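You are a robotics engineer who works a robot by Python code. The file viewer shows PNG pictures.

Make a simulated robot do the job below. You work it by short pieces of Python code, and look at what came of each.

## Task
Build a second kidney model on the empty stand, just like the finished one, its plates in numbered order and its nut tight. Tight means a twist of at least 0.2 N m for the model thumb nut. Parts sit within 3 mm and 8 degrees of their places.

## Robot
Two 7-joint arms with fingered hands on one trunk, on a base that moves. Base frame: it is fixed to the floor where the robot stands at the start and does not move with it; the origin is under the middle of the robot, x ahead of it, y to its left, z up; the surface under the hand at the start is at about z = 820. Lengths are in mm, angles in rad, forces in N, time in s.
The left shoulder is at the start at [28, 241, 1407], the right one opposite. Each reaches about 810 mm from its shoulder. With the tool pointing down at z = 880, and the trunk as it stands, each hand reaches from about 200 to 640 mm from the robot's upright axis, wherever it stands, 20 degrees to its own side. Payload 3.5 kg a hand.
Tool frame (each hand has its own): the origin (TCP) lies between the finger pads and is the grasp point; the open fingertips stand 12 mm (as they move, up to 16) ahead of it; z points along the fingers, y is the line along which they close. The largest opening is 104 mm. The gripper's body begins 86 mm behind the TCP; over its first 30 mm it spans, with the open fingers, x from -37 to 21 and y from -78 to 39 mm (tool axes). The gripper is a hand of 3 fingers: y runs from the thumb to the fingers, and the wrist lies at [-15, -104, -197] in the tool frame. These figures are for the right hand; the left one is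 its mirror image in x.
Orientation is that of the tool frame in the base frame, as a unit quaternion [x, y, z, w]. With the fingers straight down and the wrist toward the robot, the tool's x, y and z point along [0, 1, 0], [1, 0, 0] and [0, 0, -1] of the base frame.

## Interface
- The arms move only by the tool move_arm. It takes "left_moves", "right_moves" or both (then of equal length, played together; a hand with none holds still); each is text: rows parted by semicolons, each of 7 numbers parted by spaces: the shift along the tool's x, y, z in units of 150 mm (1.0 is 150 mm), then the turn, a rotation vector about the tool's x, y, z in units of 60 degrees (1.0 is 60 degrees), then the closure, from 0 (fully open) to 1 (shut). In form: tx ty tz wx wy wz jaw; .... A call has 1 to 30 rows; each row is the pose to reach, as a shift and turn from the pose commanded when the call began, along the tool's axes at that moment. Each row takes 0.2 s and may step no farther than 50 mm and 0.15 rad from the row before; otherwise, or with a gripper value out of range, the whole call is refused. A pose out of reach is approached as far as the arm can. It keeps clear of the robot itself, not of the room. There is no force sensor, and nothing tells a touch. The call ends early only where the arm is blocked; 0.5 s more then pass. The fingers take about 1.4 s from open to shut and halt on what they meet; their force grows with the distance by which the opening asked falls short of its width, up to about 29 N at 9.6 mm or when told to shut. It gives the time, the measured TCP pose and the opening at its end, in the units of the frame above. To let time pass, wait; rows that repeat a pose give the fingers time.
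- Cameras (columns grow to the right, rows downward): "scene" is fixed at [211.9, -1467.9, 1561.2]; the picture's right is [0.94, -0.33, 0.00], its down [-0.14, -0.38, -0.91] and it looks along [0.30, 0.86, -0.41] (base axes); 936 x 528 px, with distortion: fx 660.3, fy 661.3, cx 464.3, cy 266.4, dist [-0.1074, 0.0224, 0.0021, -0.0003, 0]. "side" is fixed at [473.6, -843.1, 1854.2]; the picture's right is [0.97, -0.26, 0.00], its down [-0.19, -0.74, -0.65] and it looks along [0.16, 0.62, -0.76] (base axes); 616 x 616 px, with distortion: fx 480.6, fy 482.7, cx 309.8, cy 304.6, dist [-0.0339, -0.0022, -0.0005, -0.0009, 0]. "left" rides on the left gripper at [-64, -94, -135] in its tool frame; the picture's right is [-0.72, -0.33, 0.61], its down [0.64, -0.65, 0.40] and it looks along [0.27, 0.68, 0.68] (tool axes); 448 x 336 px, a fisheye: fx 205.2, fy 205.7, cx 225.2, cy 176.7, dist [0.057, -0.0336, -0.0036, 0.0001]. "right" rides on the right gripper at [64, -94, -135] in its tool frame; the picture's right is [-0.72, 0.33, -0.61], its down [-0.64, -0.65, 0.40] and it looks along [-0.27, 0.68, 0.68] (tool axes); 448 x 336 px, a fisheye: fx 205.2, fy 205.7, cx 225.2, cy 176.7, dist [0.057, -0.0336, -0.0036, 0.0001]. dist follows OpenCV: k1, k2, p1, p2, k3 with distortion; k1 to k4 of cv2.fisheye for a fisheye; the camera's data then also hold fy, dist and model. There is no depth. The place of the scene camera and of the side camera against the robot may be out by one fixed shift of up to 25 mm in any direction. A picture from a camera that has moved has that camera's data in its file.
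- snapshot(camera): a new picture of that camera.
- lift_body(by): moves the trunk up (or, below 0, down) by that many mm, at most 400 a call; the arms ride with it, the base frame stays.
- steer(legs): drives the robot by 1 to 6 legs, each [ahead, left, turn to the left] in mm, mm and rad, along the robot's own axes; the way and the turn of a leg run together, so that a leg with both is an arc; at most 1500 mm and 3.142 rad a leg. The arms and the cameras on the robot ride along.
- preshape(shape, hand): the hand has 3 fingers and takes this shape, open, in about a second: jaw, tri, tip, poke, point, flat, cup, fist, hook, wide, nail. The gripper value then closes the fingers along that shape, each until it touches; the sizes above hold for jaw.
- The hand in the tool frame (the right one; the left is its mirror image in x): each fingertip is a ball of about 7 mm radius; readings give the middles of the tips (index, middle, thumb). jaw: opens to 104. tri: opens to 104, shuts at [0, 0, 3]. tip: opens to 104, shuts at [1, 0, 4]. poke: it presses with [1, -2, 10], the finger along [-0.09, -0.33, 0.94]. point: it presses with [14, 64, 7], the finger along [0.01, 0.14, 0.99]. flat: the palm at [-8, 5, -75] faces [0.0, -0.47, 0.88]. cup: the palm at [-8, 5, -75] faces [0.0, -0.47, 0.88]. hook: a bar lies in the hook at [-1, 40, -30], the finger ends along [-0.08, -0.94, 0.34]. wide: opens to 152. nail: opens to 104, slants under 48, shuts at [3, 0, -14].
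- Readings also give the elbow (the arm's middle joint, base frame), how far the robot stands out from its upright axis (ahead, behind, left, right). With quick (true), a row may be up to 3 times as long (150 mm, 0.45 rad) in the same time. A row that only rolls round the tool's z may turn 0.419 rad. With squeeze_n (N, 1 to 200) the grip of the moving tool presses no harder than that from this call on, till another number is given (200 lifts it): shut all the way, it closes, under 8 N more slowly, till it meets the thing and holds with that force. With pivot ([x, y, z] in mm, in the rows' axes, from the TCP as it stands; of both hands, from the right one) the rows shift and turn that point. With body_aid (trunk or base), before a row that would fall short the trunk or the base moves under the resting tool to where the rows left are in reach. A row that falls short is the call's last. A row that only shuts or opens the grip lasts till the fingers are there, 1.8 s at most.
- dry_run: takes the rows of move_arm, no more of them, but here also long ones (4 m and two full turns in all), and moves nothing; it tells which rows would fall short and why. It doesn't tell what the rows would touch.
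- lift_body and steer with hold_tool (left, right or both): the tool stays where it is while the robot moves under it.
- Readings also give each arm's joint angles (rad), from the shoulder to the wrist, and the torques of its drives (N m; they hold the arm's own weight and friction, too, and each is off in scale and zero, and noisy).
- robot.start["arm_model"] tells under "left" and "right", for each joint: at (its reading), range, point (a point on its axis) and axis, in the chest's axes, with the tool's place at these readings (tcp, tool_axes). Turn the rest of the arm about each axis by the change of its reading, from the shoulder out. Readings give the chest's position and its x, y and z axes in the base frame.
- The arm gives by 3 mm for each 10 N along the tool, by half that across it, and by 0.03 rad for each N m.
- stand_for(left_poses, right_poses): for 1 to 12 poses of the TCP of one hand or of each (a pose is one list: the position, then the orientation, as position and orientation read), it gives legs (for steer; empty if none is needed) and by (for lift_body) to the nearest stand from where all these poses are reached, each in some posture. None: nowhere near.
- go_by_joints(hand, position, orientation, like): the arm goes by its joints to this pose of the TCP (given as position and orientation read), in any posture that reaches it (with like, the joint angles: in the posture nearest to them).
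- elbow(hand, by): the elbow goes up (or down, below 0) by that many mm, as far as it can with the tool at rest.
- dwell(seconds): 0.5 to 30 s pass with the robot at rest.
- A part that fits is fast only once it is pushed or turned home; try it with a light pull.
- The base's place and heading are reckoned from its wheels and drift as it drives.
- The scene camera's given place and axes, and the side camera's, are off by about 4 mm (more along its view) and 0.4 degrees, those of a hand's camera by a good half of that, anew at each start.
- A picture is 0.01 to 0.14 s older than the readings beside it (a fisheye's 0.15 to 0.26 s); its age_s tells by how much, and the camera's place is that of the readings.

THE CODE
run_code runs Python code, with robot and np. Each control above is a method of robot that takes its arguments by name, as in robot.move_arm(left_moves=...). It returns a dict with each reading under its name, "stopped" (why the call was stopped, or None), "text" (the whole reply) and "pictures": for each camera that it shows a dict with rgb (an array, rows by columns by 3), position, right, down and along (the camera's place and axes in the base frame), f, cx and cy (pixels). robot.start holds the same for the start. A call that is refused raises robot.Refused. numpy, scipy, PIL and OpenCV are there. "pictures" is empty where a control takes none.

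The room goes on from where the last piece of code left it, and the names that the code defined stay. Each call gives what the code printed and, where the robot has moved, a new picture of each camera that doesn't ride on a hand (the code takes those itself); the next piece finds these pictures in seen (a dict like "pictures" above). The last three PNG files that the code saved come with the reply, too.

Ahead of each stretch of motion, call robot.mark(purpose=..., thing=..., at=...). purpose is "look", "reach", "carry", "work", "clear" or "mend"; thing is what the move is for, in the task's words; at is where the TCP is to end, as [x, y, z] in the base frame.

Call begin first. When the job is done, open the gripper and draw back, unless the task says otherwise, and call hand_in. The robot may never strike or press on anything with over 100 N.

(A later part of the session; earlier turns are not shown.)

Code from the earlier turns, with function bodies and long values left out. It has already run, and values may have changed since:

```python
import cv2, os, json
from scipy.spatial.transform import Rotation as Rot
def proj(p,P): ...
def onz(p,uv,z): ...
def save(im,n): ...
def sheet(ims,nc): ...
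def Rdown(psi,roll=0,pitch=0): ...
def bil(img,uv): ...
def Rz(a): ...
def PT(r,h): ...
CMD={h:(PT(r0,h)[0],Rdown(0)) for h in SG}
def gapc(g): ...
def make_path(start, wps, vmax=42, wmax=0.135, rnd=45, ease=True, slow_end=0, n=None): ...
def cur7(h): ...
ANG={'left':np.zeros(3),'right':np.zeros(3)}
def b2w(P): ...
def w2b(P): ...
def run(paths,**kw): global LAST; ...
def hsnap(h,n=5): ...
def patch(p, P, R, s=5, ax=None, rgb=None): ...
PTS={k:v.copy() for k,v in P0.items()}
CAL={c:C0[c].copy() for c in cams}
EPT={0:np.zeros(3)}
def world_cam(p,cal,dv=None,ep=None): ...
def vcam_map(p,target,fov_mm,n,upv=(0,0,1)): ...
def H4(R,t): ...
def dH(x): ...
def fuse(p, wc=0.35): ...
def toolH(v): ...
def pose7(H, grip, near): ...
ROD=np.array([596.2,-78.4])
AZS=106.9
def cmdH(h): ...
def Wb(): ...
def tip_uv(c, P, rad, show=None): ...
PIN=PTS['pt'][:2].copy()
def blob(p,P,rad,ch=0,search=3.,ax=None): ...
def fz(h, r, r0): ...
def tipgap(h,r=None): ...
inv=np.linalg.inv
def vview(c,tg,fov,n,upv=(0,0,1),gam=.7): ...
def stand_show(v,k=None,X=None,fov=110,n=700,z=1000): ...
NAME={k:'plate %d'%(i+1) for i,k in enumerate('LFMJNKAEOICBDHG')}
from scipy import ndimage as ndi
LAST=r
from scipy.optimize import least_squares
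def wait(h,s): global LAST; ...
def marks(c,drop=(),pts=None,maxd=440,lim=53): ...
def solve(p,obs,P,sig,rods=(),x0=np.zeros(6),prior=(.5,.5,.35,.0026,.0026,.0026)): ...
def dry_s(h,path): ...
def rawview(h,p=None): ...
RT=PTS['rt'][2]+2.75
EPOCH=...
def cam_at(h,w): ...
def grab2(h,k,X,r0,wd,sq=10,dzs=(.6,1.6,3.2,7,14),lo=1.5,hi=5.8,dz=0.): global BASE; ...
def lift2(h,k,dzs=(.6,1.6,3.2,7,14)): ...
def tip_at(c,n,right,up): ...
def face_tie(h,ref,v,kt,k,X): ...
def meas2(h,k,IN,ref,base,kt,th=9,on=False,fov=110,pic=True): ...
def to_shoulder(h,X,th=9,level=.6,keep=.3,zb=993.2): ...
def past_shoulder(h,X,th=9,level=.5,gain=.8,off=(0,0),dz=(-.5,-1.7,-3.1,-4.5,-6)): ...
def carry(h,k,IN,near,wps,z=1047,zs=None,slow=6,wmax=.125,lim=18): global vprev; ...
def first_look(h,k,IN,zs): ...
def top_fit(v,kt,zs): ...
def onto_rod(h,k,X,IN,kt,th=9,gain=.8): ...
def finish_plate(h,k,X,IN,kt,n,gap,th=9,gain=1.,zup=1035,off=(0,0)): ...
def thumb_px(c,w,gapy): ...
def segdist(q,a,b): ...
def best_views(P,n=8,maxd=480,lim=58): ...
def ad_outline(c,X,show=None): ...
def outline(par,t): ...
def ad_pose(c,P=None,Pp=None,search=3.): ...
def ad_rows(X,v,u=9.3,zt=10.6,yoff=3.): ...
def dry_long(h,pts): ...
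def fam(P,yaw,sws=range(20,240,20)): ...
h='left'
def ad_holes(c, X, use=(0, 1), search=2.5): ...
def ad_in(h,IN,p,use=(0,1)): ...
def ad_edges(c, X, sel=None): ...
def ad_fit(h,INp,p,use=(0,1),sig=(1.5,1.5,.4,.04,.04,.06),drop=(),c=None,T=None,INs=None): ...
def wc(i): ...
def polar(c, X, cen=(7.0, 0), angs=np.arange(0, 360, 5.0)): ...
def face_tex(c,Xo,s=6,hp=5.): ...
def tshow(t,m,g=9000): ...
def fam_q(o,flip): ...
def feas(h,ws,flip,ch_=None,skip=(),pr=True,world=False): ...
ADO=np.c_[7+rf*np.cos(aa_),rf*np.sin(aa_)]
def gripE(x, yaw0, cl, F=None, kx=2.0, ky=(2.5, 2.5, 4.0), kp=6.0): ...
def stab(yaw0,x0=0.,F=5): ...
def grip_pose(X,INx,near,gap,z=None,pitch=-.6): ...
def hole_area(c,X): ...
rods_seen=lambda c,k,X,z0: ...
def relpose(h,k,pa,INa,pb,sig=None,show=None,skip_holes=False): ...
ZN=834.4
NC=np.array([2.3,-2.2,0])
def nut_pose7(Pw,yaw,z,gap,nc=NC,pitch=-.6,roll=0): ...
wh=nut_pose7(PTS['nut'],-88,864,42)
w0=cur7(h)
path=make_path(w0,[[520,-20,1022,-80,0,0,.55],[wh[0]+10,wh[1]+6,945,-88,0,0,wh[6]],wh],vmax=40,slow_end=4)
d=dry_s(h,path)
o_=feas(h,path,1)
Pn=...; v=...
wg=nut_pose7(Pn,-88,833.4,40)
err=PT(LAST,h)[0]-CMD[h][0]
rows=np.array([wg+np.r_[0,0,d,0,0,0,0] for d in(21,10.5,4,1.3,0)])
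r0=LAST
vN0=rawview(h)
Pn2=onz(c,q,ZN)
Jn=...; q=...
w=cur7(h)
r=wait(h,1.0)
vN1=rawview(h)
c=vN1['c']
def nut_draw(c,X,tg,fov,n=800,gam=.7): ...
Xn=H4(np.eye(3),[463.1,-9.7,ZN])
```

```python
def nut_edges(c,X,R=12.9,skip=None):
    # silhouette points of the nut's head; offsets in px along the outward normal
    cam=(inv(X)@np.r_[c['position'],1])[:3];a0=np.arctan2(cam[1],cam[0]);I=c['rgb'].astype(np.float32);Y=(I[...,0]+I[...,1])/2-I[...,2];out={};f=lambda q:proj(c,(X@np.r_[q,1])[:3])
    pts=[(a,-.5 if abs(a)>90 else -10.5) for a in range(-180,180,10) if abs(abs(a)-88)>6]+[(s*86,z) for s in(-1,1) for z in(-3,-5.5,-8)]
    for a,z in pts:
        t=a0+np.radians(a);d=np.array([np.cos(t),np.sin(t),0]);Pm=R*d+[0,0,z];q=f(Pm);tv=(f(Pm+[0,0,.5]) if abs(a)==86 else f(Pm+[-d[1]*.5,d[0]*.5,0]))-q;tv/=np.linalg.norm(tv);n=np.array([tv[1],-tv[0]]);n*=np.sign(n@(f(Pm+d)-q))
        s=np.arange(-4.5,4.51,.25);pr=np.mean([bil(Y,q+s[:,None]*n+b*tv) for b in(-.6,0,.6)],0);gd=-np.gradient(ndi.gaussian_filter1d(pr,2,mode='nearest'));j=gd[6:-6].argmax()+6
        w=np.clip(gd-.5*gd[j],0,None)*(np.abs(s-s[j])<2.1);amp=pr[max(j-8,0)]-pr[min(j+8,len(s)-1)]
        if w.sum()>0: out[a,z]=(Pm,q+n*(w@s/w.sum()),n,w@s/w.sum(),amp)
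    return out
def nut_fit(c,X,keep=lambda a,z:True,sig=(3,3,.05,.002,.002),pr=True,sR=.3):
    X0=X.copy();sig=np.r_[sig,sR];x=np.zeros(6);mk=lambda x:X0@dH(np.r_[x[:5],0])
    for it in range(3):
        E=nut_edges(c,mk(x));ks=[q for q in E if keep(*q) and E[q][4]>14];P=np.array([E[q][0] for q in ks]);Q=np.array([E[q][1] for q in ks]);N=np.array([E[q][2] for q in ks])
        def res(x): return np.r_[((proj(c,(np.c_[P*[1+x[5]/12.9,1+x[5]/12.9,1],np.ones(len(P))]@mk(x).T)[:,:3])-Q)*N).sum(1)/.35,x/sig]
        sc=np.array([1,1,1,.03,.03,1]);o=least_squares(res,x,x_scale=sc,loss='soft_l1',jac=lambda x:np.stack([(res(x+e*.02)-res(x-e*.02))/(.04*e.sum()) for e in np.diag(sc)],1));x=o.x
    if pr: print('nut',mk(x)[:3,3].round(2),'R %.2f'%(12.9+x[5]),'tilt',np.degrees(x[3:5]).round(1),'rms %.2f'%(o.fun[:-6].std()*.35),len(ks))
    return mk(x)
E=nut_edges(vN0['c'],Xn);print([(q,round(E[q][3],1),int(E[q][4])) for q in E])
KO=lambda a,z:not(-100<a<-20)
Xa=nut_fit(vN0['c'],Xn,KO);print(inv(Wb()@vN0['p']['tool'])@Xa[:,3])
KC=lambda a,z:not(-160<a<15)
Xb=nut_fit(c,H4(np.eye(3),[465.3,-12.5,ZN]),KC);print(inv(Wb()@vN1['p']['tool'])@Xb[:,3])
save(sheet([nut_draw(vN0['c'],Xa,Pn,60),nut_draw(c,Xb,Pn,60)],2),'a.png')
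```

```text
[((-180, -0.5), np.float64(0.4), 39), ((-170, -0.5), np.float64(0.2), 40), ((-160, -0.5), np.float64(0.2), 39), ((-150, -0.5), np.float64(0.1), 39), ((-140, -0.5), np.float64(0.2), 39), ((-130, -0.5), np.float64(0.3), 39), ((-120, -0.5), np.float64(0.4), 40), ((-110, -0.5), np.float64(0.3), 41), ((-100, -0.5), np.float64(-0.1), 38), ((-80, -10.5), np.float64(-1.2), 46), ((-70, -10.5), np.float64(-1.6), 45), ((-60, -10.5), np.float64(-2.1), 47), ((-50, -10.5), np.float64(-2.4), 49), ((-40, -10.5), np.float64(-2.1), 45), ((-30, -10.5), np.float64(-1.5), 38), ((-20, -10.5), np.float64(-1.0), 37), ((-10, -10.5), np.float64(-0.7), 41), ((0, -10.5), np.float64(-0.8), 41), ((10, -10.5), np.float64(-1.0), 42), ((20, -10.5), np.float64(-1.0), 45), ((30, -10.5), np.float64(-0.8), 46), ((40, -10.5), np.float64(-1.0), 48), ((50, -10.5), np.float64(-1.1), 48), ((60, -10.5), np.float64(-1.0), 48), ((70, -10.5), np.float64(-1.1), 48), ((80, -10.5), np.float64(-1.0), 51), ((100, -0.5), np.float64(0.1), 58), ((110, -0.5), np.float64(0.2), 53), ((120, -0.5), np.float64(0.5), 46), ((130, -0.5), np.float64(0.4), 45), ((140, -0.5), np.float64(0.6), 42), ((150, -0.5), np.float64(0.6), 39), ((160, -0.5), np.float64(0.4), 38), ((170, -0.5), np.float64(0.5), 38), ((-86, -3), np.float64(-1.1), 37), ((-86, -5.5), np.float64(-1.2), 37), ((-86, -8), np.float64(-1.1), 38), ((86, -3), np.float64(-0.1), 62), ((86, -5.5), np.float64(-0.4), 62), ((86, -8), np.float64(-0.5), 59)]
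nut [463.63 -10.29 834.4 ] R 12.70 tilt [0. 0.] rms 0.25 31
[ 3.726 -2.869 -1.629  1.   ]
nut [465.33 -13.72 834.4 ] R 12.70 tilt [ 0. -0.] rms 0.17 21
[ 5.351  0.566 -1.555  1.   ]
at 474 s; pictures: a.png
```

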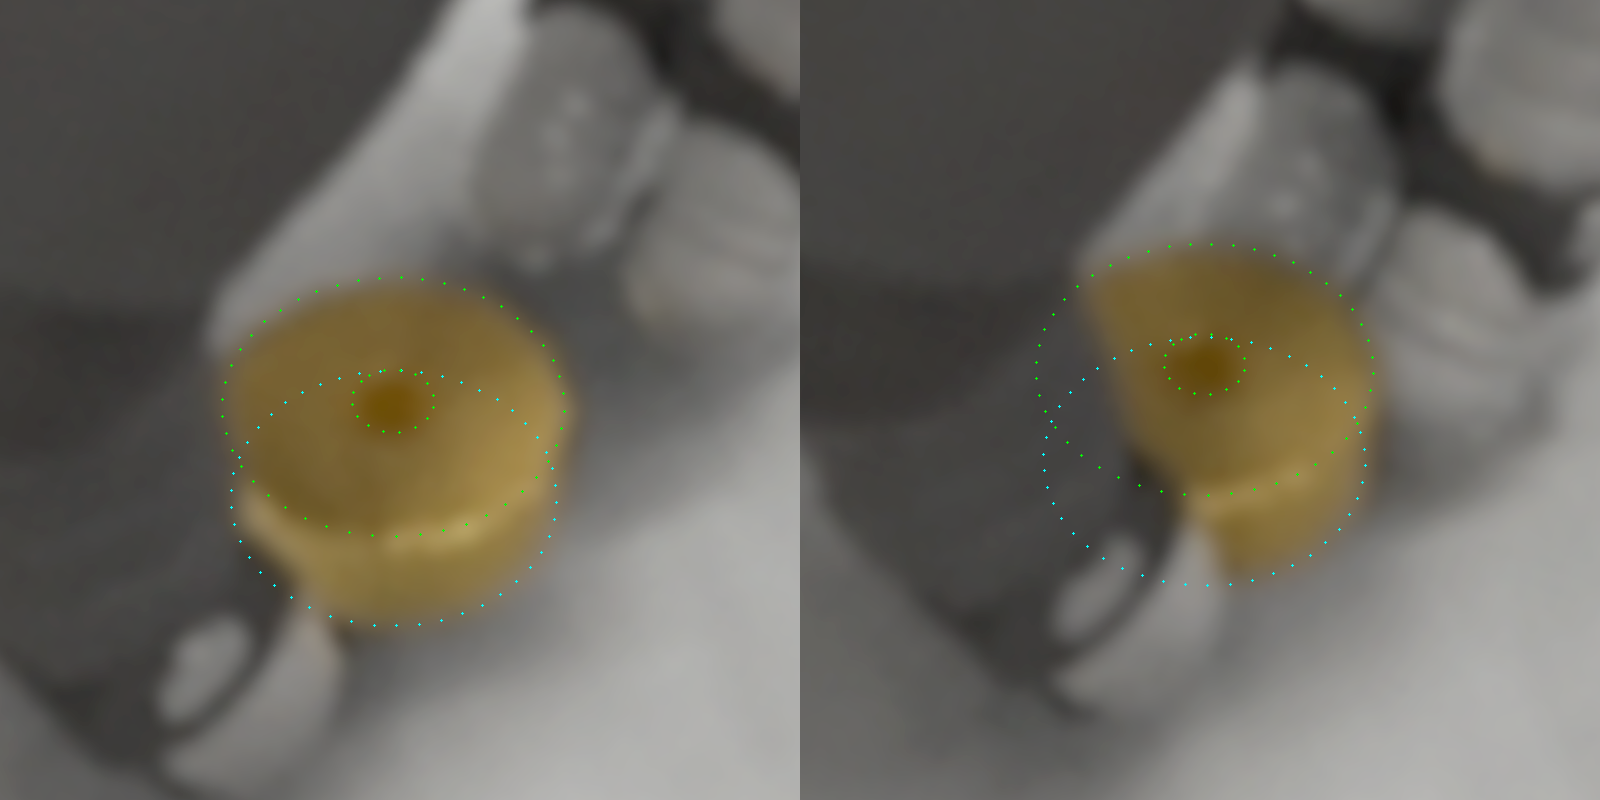

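```python
w=cur7(h);w1=w.copy();w1[6]=gapc(32);w2=w1.copy();w2[:2]+=(Rdown(*w[3:6])@[4.0,.2,0])[:2];w2[2]+=.4;w3=w2.copy();w3[6]=1
robot.mark(purpose='mend',thing='thumb nut',at=[float(x) for x in w2[:3]])
r=run({h:np.array([w1,w2,w2])});vN0=rawview(h);Xa=nut_fit(vN0['c'],Xb,lambda a,z:not(-130<a<-10));Jn=inv(Wb()@vN0['p']['tool'])@Xa[:,3];print(Jn)
if abs(Jn[0]-1.3)<1.3 and abs(Jn[1])<1.6:
    r=run({h:np.array([w3])},squeeze_n=5);r=wait(h,.8);vN1=rawview(h);Xb=nut_fit(vN1['c'],Xa,KC);print(inv(Wb()@vN1['p']['tool'])@Xb[:,3])
save(sheet([nut_draw(vN0['c'],Xa,Xa[:3,3],60),nut_draw(vN1['c'],Xb,Xa[:3,3],60)],2),'a.png')
```

```text
t475.2 left pos [455.4  -4.5 833.7] err [-0.9  0.7 -0.1] rot err [-0.09  0.12 -0.05] gap 31.6 swivel 108 q [-0.14, 1.09, -0.74, 1.64, -1.42, 0.33, 1.92] tips [[-6.9, 22.8, 4.3], [11.3, 23.4, 4.0], [-0.2, -23.8, 3.2]]
nut [467.64 -14.22 834.4 ] R 12.90 tilt [-0. -0.] rms 0.21 27
[ 3.438  1.089 -0.598  1.   ]
at 475 s; pictures: scene, side, a.png
```

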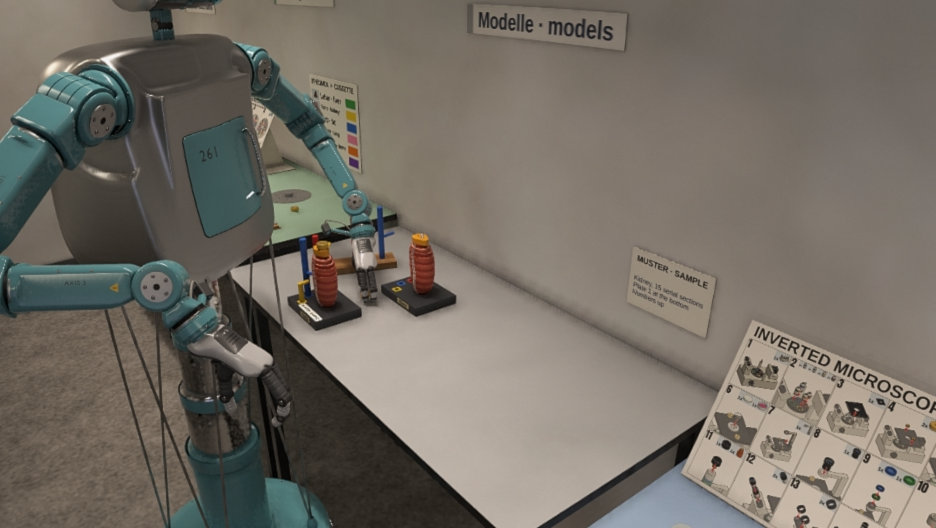

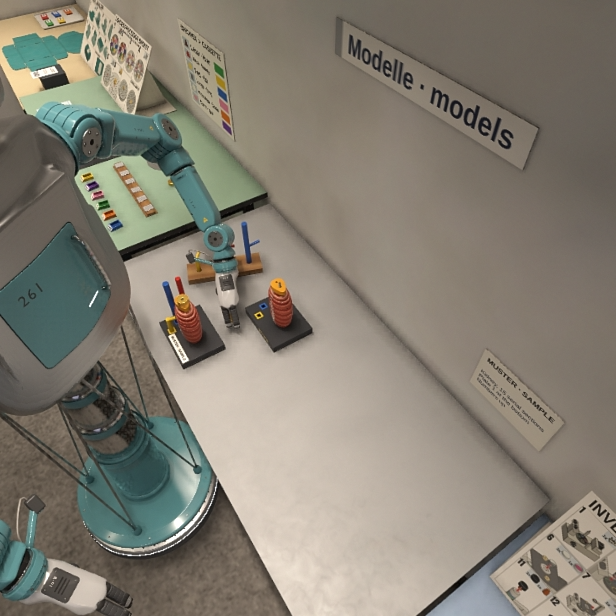

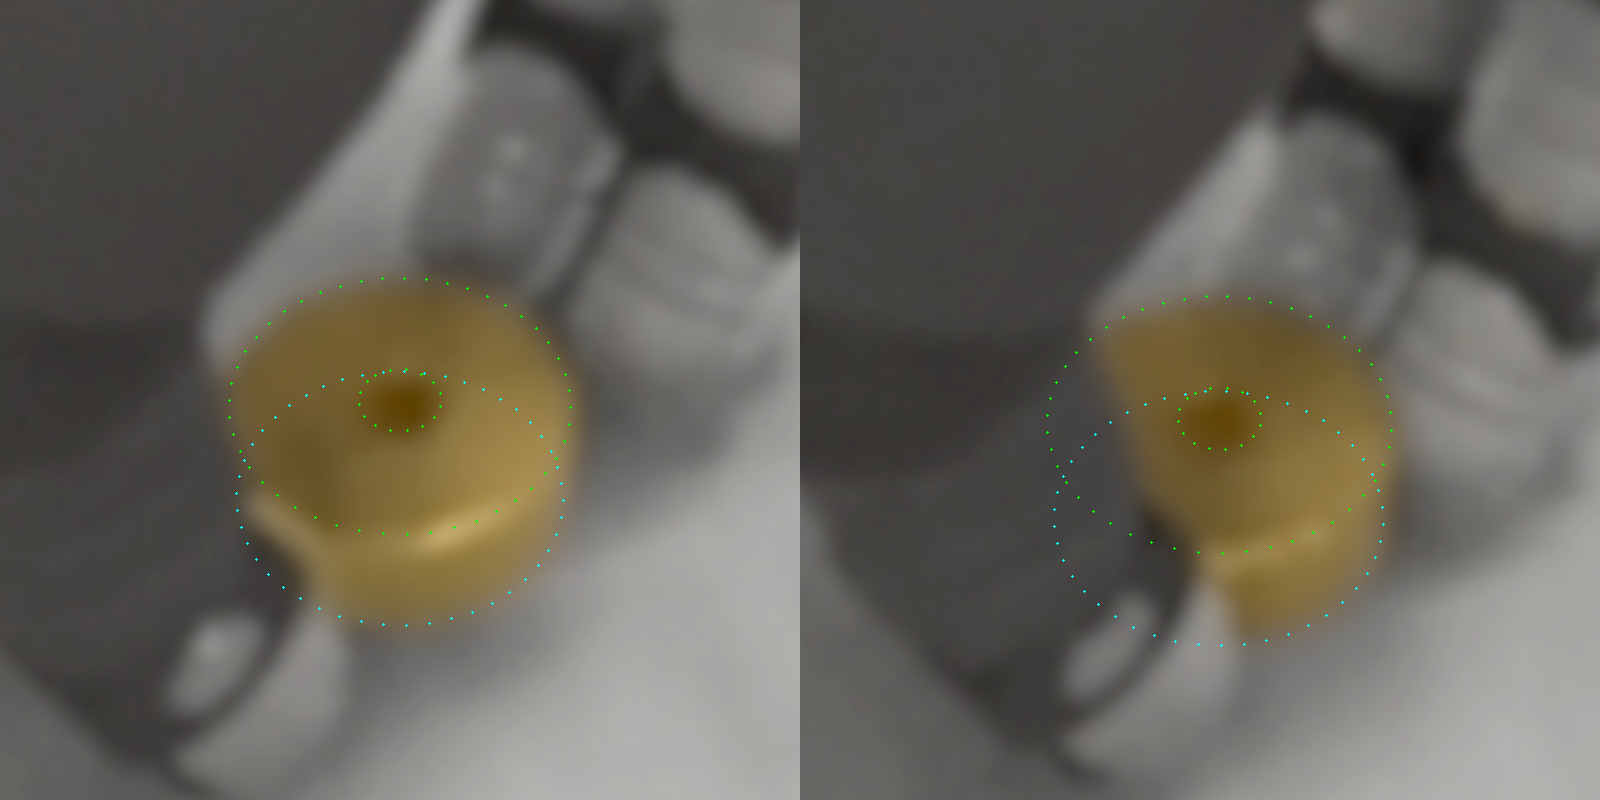

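```python
w2=cur7(h);w2[:2]+=(Rdown(*w2[3:6])@[2.2,.4,0])[:2];w3=w2.copy();w3[6]=1
r=run({h:np.array([w2,w2,w3])},squeeze_n=5);r=wait(h,.8);vN1=rawview(h);Xb=nut_fit(vN1['c'],Xa,KC);print(inv(Wb()@vN1['p']['tool'])@Xb[:,3])
def tips_centre(h,r=None):
    t=np.array((r or LAST)[h+'_fingertips'])[:,:2];A=2*(t[1:]-t[0]);b=(t[1:]**2).sum(1)-(t[0]**2).sum();c_=np.linalg.solve(A,b);return c_.round(1),round(np.linalg.norm(t[0]-c_),1)
print(tips_centre(h))
save(sheet([nut_draw(vN1['c'],Xb,Xa[:3,3],60),vview(vN1['c'],Xa[:3,3],60,800)],2),'a.png')
```

```text
t476.8 left pos [459.1  -3.7 832.3] err [ 0.6  1.8 -1.5] rot err [-0.09  0.12 -0.05] gap 18.9 swivel 107 q [-0.14, 1.09, -0.74, 1.63, -1.42, 0.34, 1.91] tips [[-6.0, 17.3, 4.3], [10.5, 11.8, 3.5], [0.2, -20.8, 2.8]]
t 477.6 opening 18.4 tip gap 21.5 [[-6.0, 17.3, 4.3], [11.4, 12.8, 4.6], [-0.3, -20.4, 4.0]]
nut [465.48 -12.59 834.4 ] R 12.70 tilt [ 0. -0.] rms 0.23 21
[-1.229 -0.02  -1.457  1.   ]
(array([-1.5, -1.3]), np.float64(19.1))
at 478 s; pictures: scene, side, a.png
```

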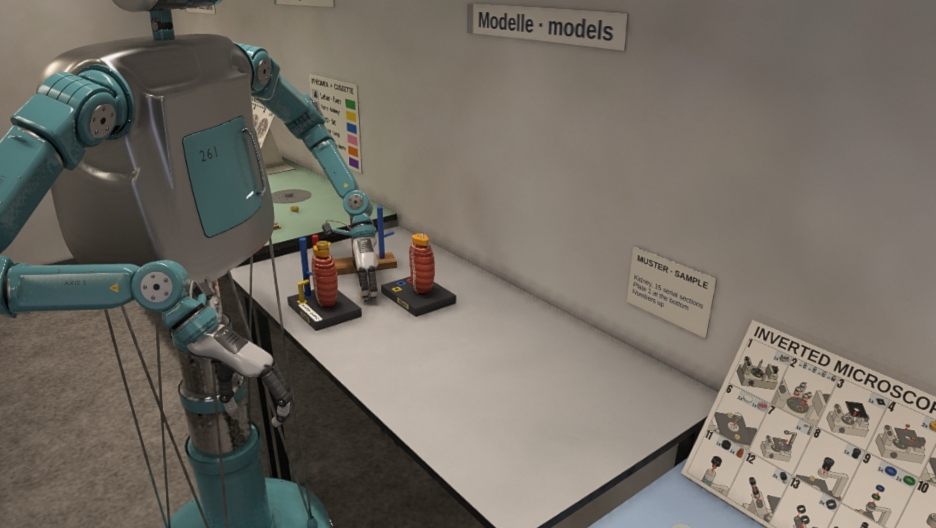

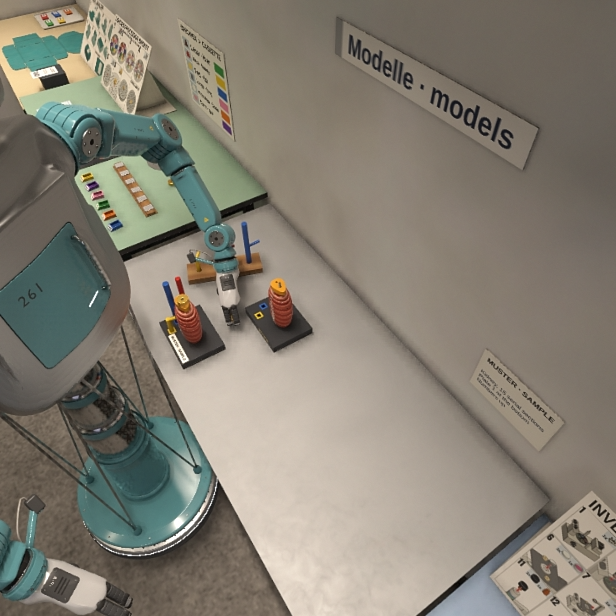

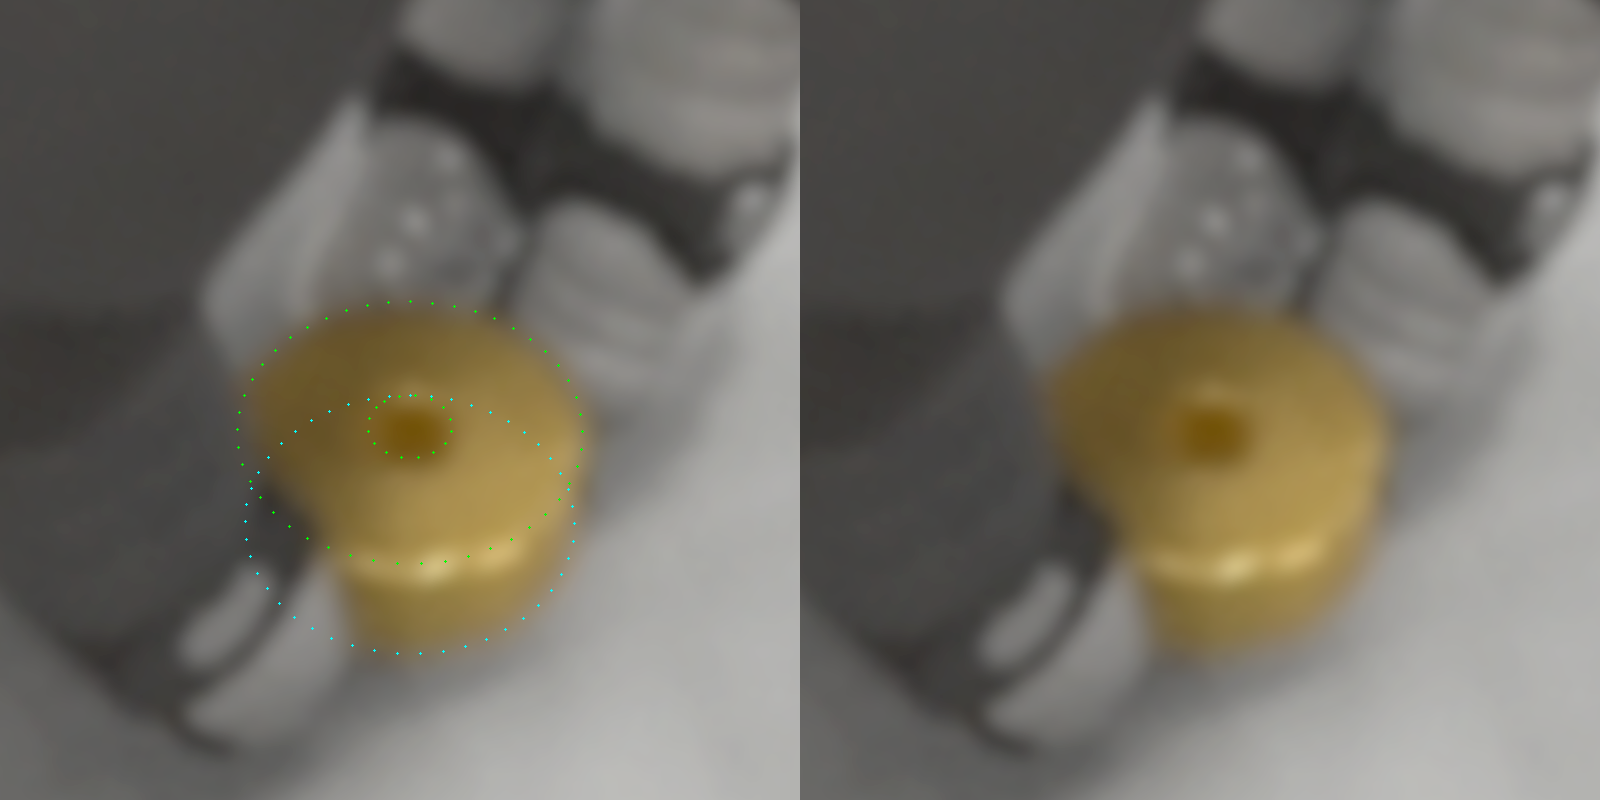

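```python
T_=Wb()@vN1['p']['tool'];INn0=inv(T_)@Xb;print(INn0.round(3))
t0=np.array(LAST[h+'_fingertips']);w=cur7(h);robot.mark(purpose='carry',thing='thumb nut',at=[float(x) for x in w2b(np.r_[ROD,1012.])])
r=run({h:np.array([w+np.r_[0,0,d,0,0,0,0] for d in (1,3,7,13,18,20)])});NUT_ON_TABLE=0;vN2=rawview(h);T2=Wb()@vN2['p']['tool'];X2n=nut_fit(vN2['c'],T2@INn0,KC);INn=inv(T2)@X2n;print(INn[:3,3],tips_centre(h),(np.array(LAST[h+'_fingertips'])-t0).round(1))
save(sheet([nut_draw(vN2['c'],X2n,X2n[:3,3],60),vview(vN2['c'],X2n[:3,3],60,800)],2),'a.png')
```

```text
[[ 1.     0.026 -0.002 -1.229]
 [ 0.026 -1.     0.011 -0.02 ]
 [-0.002 -0.011 -1.    -1.457]
 [ 0.     0.     0.     1.   ]]
t479.1 left pos [458.9  -4.4 853.6] err [ 0.4  1.1 -0.2] rot err [-0.09  0.12 -0.05] gap 18.4 swivel 110 q [-0.14, 1.16, -0.76, 1.71, -1.47, 0.31, 2.02] tips [[-6.0, 17.3, 4.3], [11.4, 12.8, 4.6], [-0.3, -20.4, 4.0]]
nut [465.63 -12.76 855.32] R 12.87 tilt [ 0. -0.] rms 0.19 21
[-1.266 -0.377 -1.461] (array([-1.5, -1.3]), np.float64(19.1)) [[0. 0. 0.]
 [0. 0. 0.]
 [0. 0. 0.]]
at 479 s; pictures: scene, side, a.png
```

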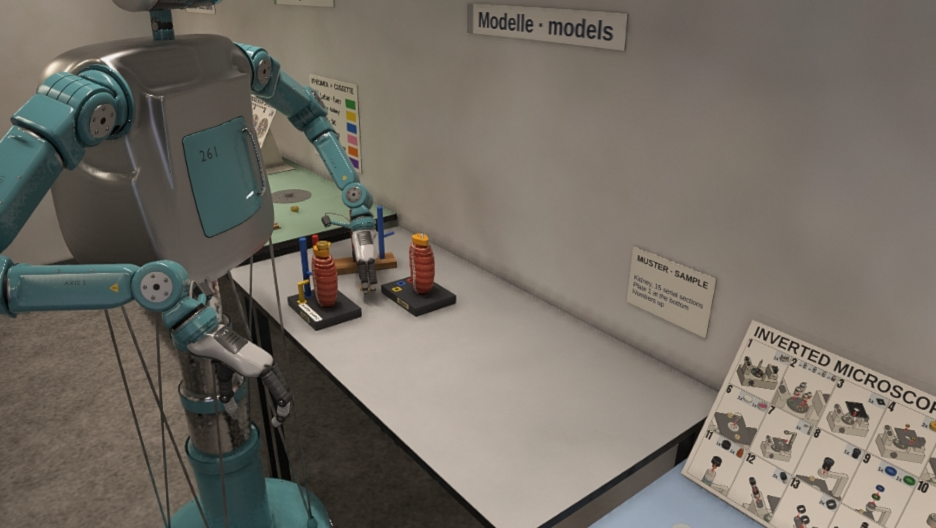

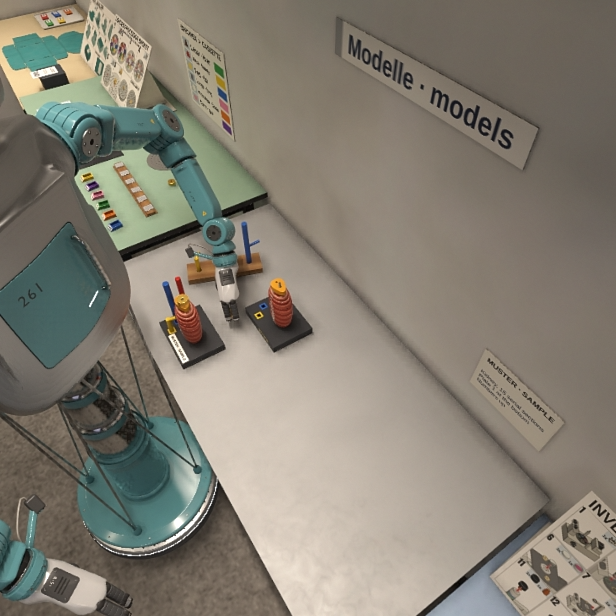

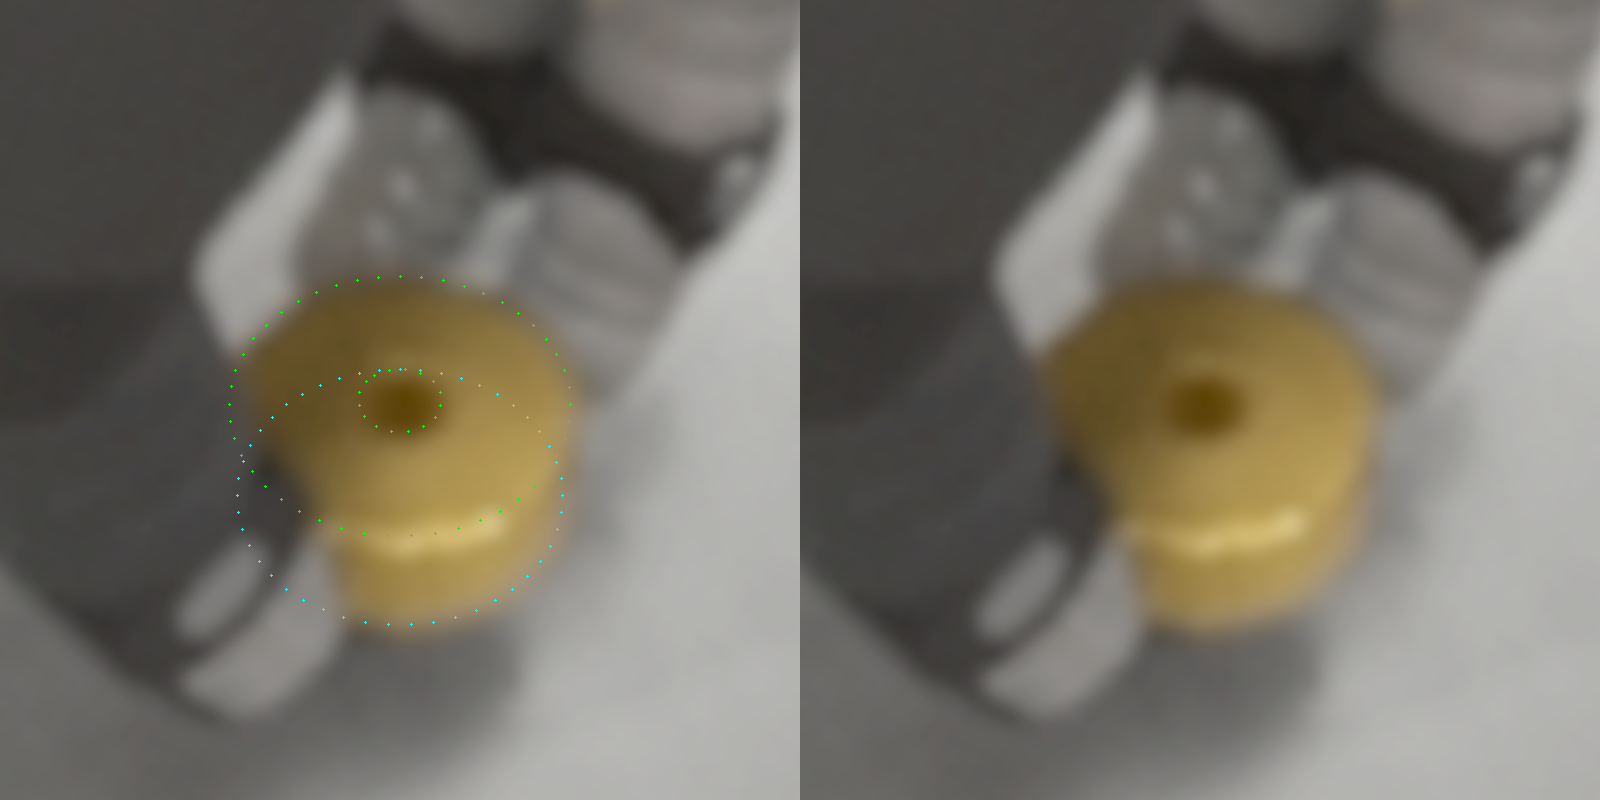

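```python
INn=INn0.copy();INn[:3,3]=[-1.5,-.45,-1.46];TN=13.8
def nut_cmd(X,z,dxy=(0,0),level=1.,grip=1):
    # command that takes the nut from X (world) to the rod's axis, top at z
    a=X[:3,2];rv=np.cross(a,[0,0,1.])*level;R=Rot.from_rotvec(rv).as_matrix();Xt=H4(R@X[:3,:3],[*(ROD+dxy),z]);D=inv(Wb())@Xt@inv(X)@Wb();return pose7(D@cmdH(h),grip,ANG[h][0])
tg=nut_pose7([*ROD,0],-76,1040,None,nc=INn[:3,3]);tg[:2]+=(Rdown(-76)@[6,0,0])[:2];vprev=vN2;print(tg.round(1),thumb_px(cam_at(h,tg),tg,20.4))
w0=cur7(h);path=make_path(w0,[[480,-5,975,-85,0,-.6,1],[545,-40,1042,-79,0,-.6,1],tg],vmax=28,wmax=.1,slow_end=5);d=dry_s(h,path);print(len(path),d);o_=feas(h,path,1,pr=False);print([int(x[2]) for x in o_])
if d.startswith('every') and min(x[2] for x in o_)>15:
    r=run({h:path});vN3=rawview(h);c=vN3['c'];T3=Wb()@vN3['p']['tool'];X3n=nut_fit(c,T3@INn,KC);print((inv(T3)@X3n)[:3,3],tips_centre(h))
    sh=[];print(tip_uv(c,PTS['rt'],2.75,sh))
    save(sheet([stand_show(dict(c=c),None,None,80,800,1005),nut_draw(c,T3@INn,np.r_[(ROD+PIN)/2,1005],80),sh[0]],3)[:,:1900],'a.png')
```

```text
[ 597.1  -68.5 1040.   -76.     0.    -0.6    1. ] [13.2, 23.8]
14 every row is in reach
[30, 39, 58, 63, 63, 59, 52, 40, 34, 27, 21, 21, 21, 21]
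t482.2 left pos [ 595.4  -69.5 1039. ] err [-1.7 -1.  -1. ] rot err [-0.09 -0.05 -0.11] gap 18.4 swivel 87 q [0.24, 1.28, -0.52, 1.88, -1.68, 0.76, 2.71] tips [[-6.0, 17.3, 4.3], [11.4, 11.9, 3.9], [-0.8, -20.3, 3.2]]
nut [ 602.12  -78.77 1041.26] R 12.47 tilt [ 0. -0.] rms 0.16 21
[-1.721  0.079 -1.453] (array([-2.2, -1.3]), np.float64(19.0))
(array([254.786, 226.542]), array([-1.298,  2.106]), np.float64(0.6749440525350532))
at 482 s; pictures: scene, side, a.png
```

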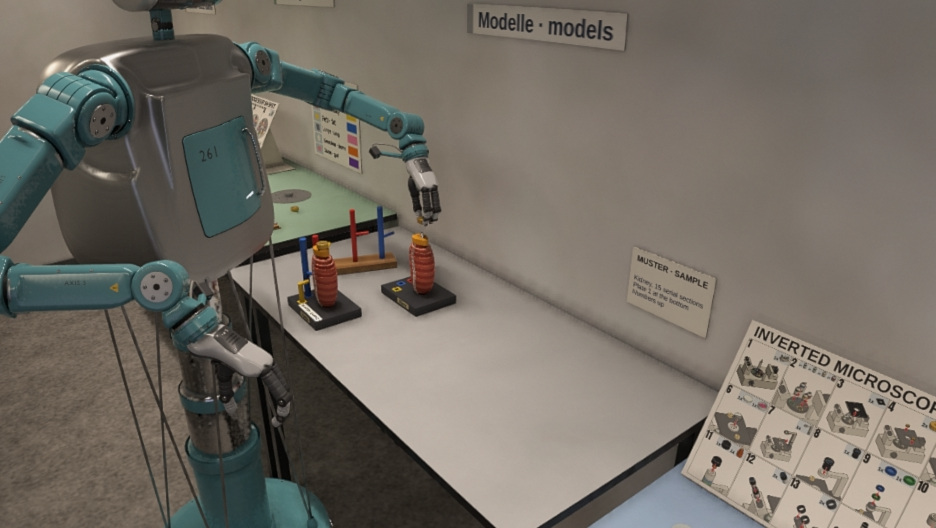

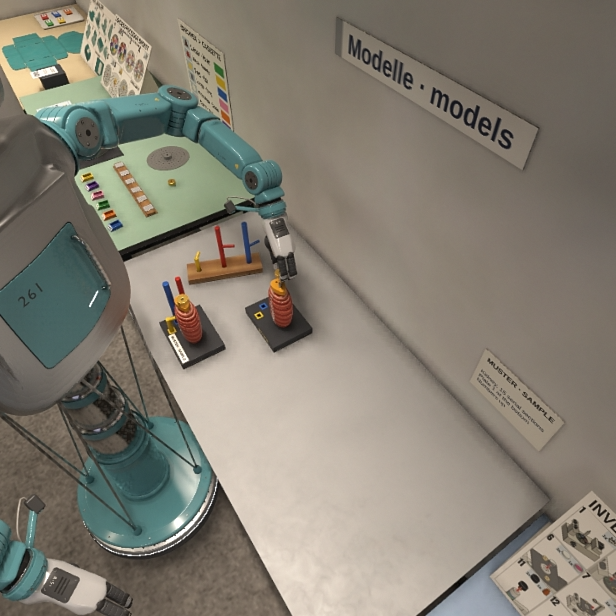

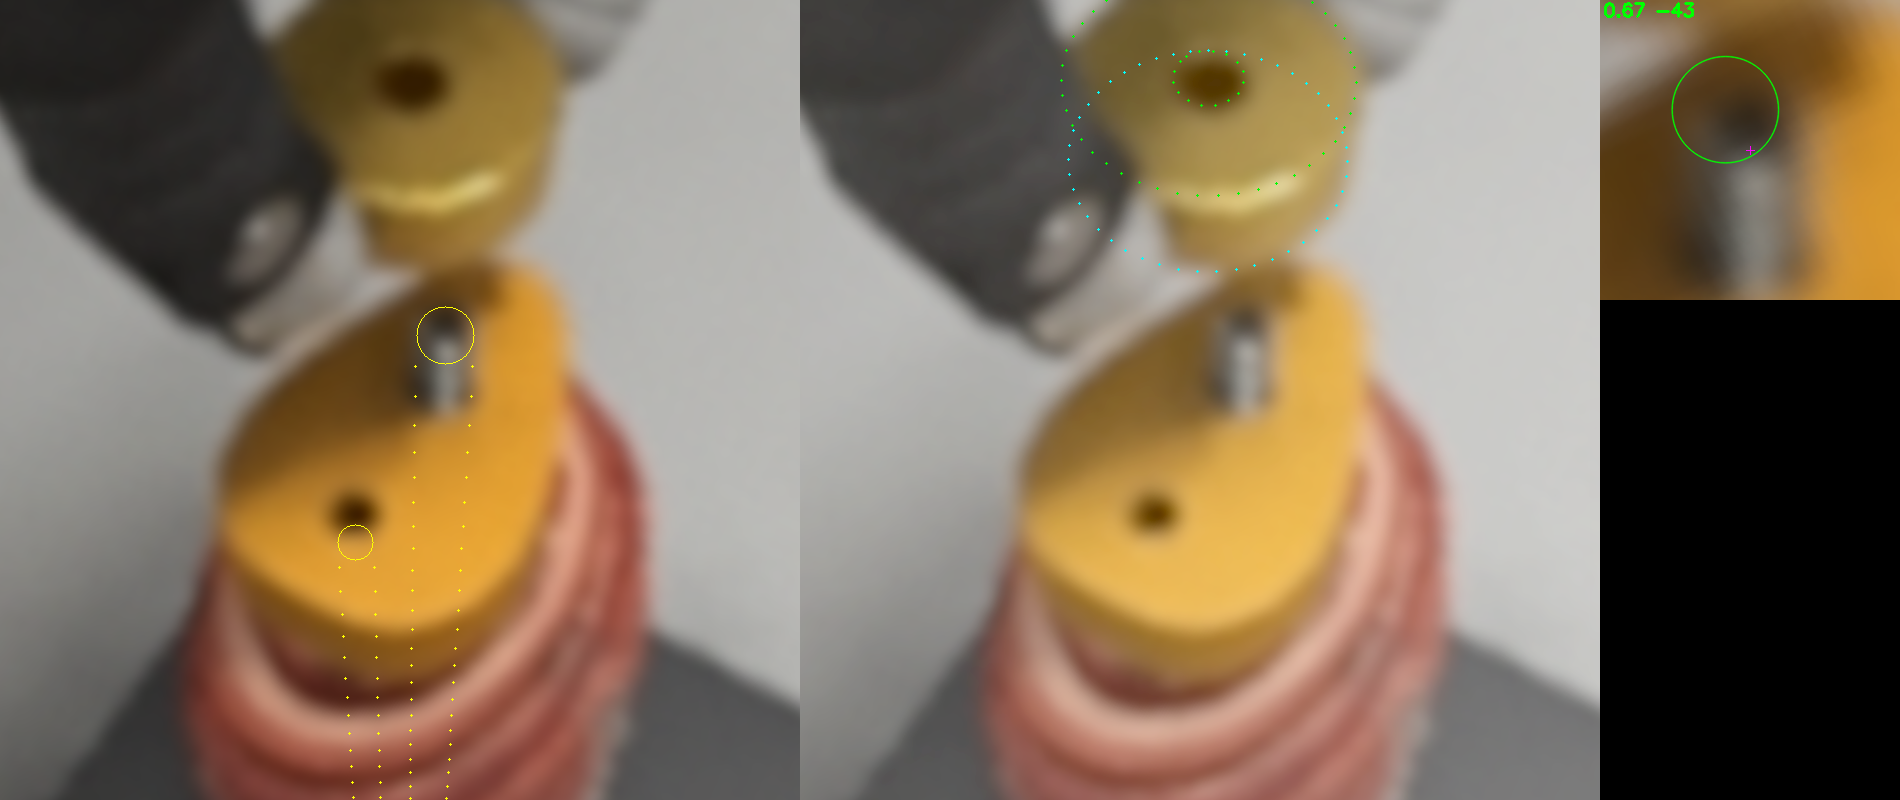

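```python
INn[:3,3]=[-1.8,-.45,-1.46];PTS['ap']=np.r_[PIN,992.5]
def nut_obs(c,names=('ys','bs','rs','ap')):
    o={n:q for n,q in marks(c).items() if n in names}
    if 'ap' in names: o['ap']=blob(c,PTS['ap'],2.4,search=2.5)[0]
    return o
obs=nut_obs(c);obs['rt']=tip_at(c,'rt',-.1,.05)
RN=solve(vN3['p'],obs,PTS,{'*':.35,'rt':.2,'ap':.5},prior=(.8,.8,.4,.0026,.0026,.005));RN['P']={n:(onz(RN['c'],q,PTS[n][2]) if n!='rt' else PTS[n]) for n,q in obs.items()};print({n:(RN['P'][n]-PTS[n]).round(2) for n in obs})
def nut_meas(names=('ys','bs','rs','ap'),fit=True,fov=70,keep=None):
    p=fuse(hsnap(h));c=world_cam(p,CAL[h],None,EPT[EPOCH]);v=solve(p,nut_obs(c,names),RN['P'],{'*':.22,'ap':.2},prior=(.6,.6,.45,.0026,.0026,.0035));T=toolH(v);X=T@INn
    print('bore - rod',((X@[0,0,-TN,1])[:3]-[*ROD,RT]).round(2),'tilt',np.degrees(X[:2,2]).round(1),'tool-cmd',(T[:3,3]-b2w(CMD[h][0])).round(1),'tips',tips_centre(h))
    save(sheet([nut_draw(v['c'],X,np.r_[ROD,X[2,3]-10],fov),vview(v['c'],np.r_[ROD,X[2,3]-10],fov,800)],2),'a.png');return v,X
X=toolH(RN)@INn;print(X[:3,3],np.degrees(X[:2,2]))
w0=cur7(h);w=nut_cmd(X,RT+TN+2.5);f=np.array([.2,.55,.85,.97,1]);rows=np.array([w0+(w-w0)*x for x in f]);g=np.array([.4,.85,1,1,1])[:,None];rows[:,[0,1,3,4,5]]=(w0+(w-w0)*g)[:,[0,1,3,4,5]];print(w.round(2));r=run({h:rows})
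v,X=nut_meas()
```

```text
dv [-0.37  0.08  0.05] [ 0.11 -0.05 -0.16] {'ap': [-1.2, -0.3]} n 5 0
{'ys': array([-0.02, -0.21,  0.  ]), 'bs': array([-0.13, -0.27,  0.  ]), 'rs': array([-0.13,  0.03,  0.  ]), 'ap': array([ 1.07, -0.71,  0.  ]), 'rt': array([0., 0., 0.])}
[ 601.677  -78.18  1041.397] [-0.166 -0.115]
[ 592.84  -69.49 1022.57  -76.     -0.19   -0.67    1.  ]
t483.3 left pos [ 592.9  -69.3 1022.6] err [0.1 0.2 0. ] rot err [ 0.16 -0.32 -0.1 ] gap 18.4 swivel 87 q [0.22, 1.25, -0.54, 1.86, -1.7, 0.74, 2.7] tips [[-6.0, 17.3, 4.3], [11.4, 11.9, 3.9], [-0.8, -20.3, 3.2]]
dv [-0.11 -1.41  0.53] [0.13 0.08 0.03] {} n 4 0
bore - rod [ 1.09 -0.73  3.27] tilt [-0.  -0.1] tool-cmd [-0.2 -1.1  0.7] tips (array([-2.2, -1.3]), np.float64(19.0))
at 483 s; pictures: scene, side, a.png
```

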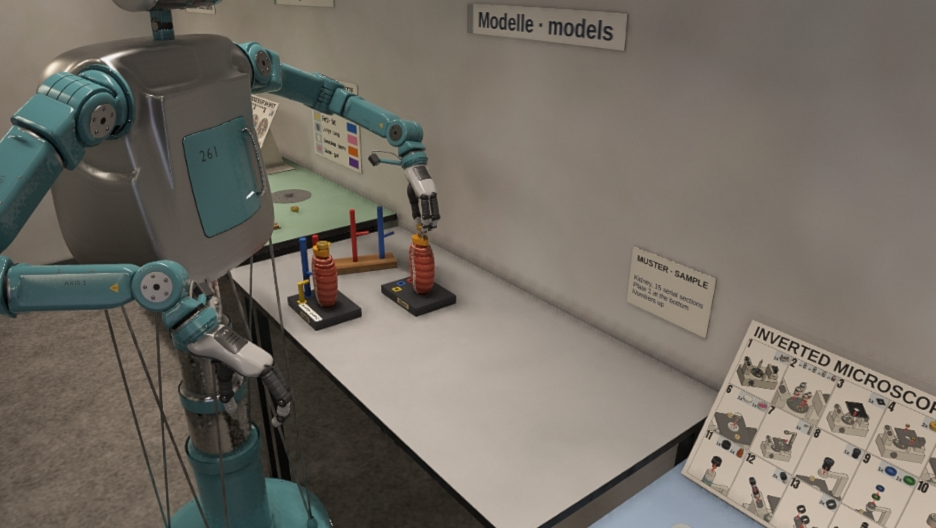

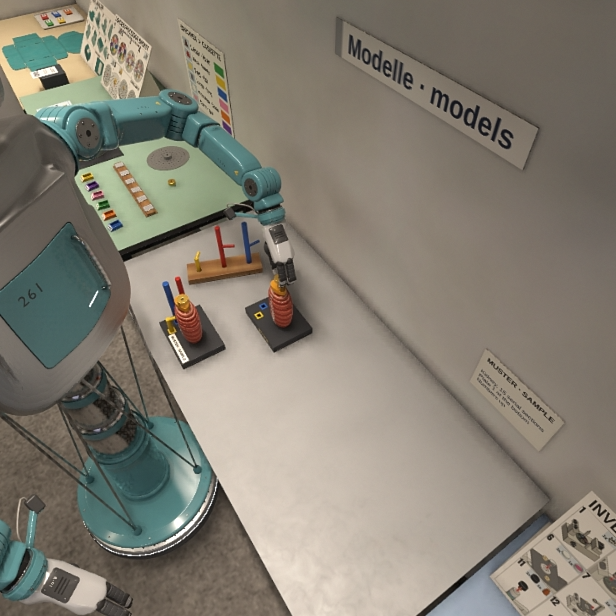

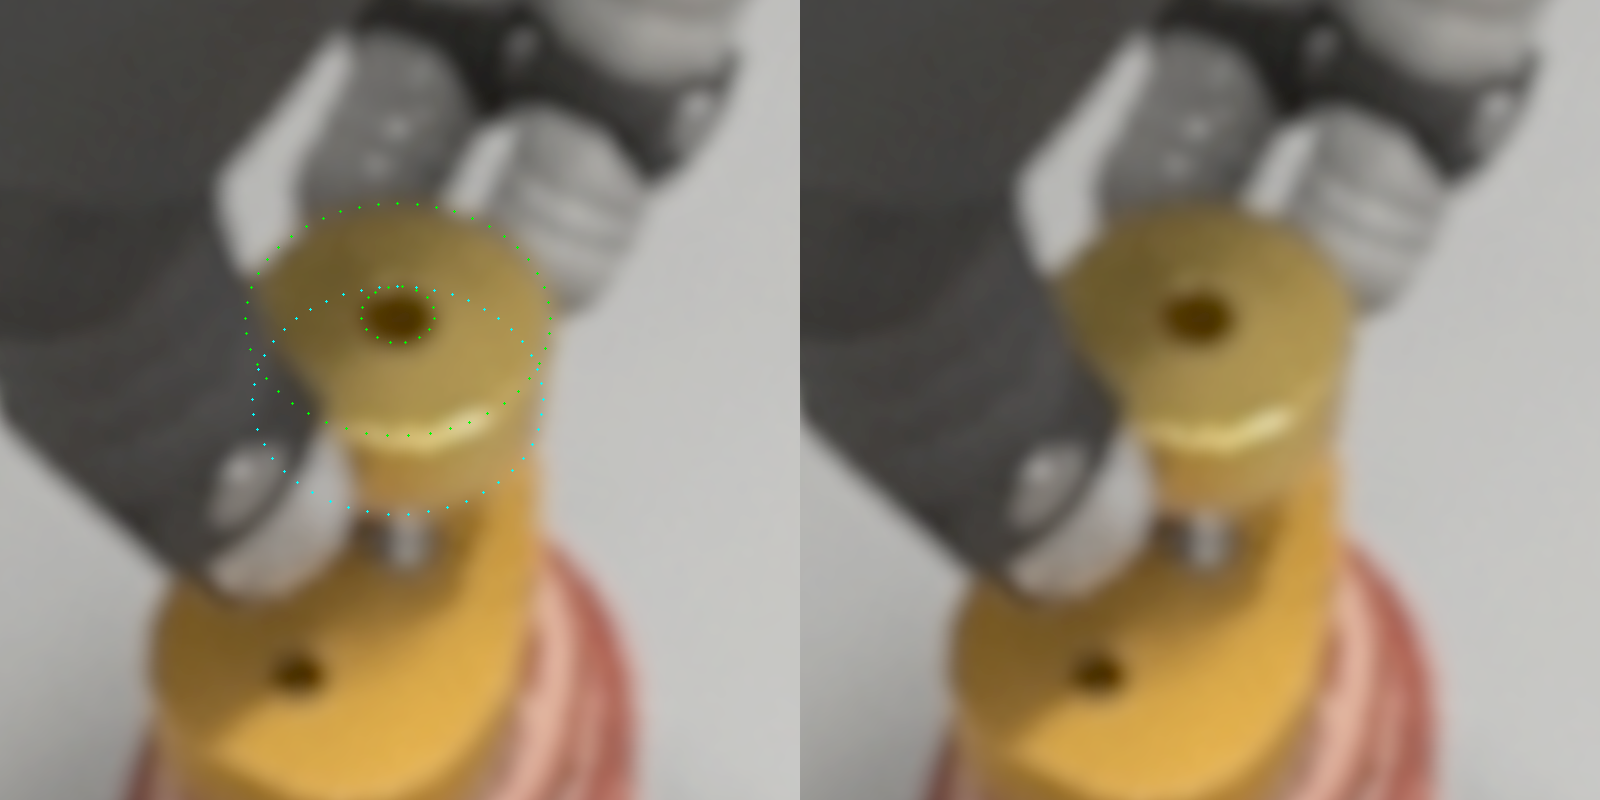

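```python
def top_patch(c,z=992.5,R=32,s=12):
    im,U,V,_=patch(c,np.r_[ROD+[-2,6],z],R,s);im=(255*(np.clip(im[::-1],0,255)/255)**.7).astype(np.uint8).copy();f=lambda P:np.c_[(P[:,0]-ROD[0]+2+R)*s,(R-(P[:,1]-ROD[1]-6))*s]
    t=np.linspace(0,6.283,30)
    for P in(ROD+3.2*np.c_[np.cos(t),np.sin(t)],PIN+2.3*np.c_[np.cos(t),np.sin(t)],ROD+ADO[::12]@Rz(np.radians(AZS))[:2,:2].T):
        for x in f(P): cv2.circle(im,tuple(np.round(x).astype(int)),1,(0,0,255),-1)
    return im
save(sheet([top_patch(RN['c']),top_patch(v['c'])],2),'a.png')
```

```text
at 483 s; pictures: a.png
```

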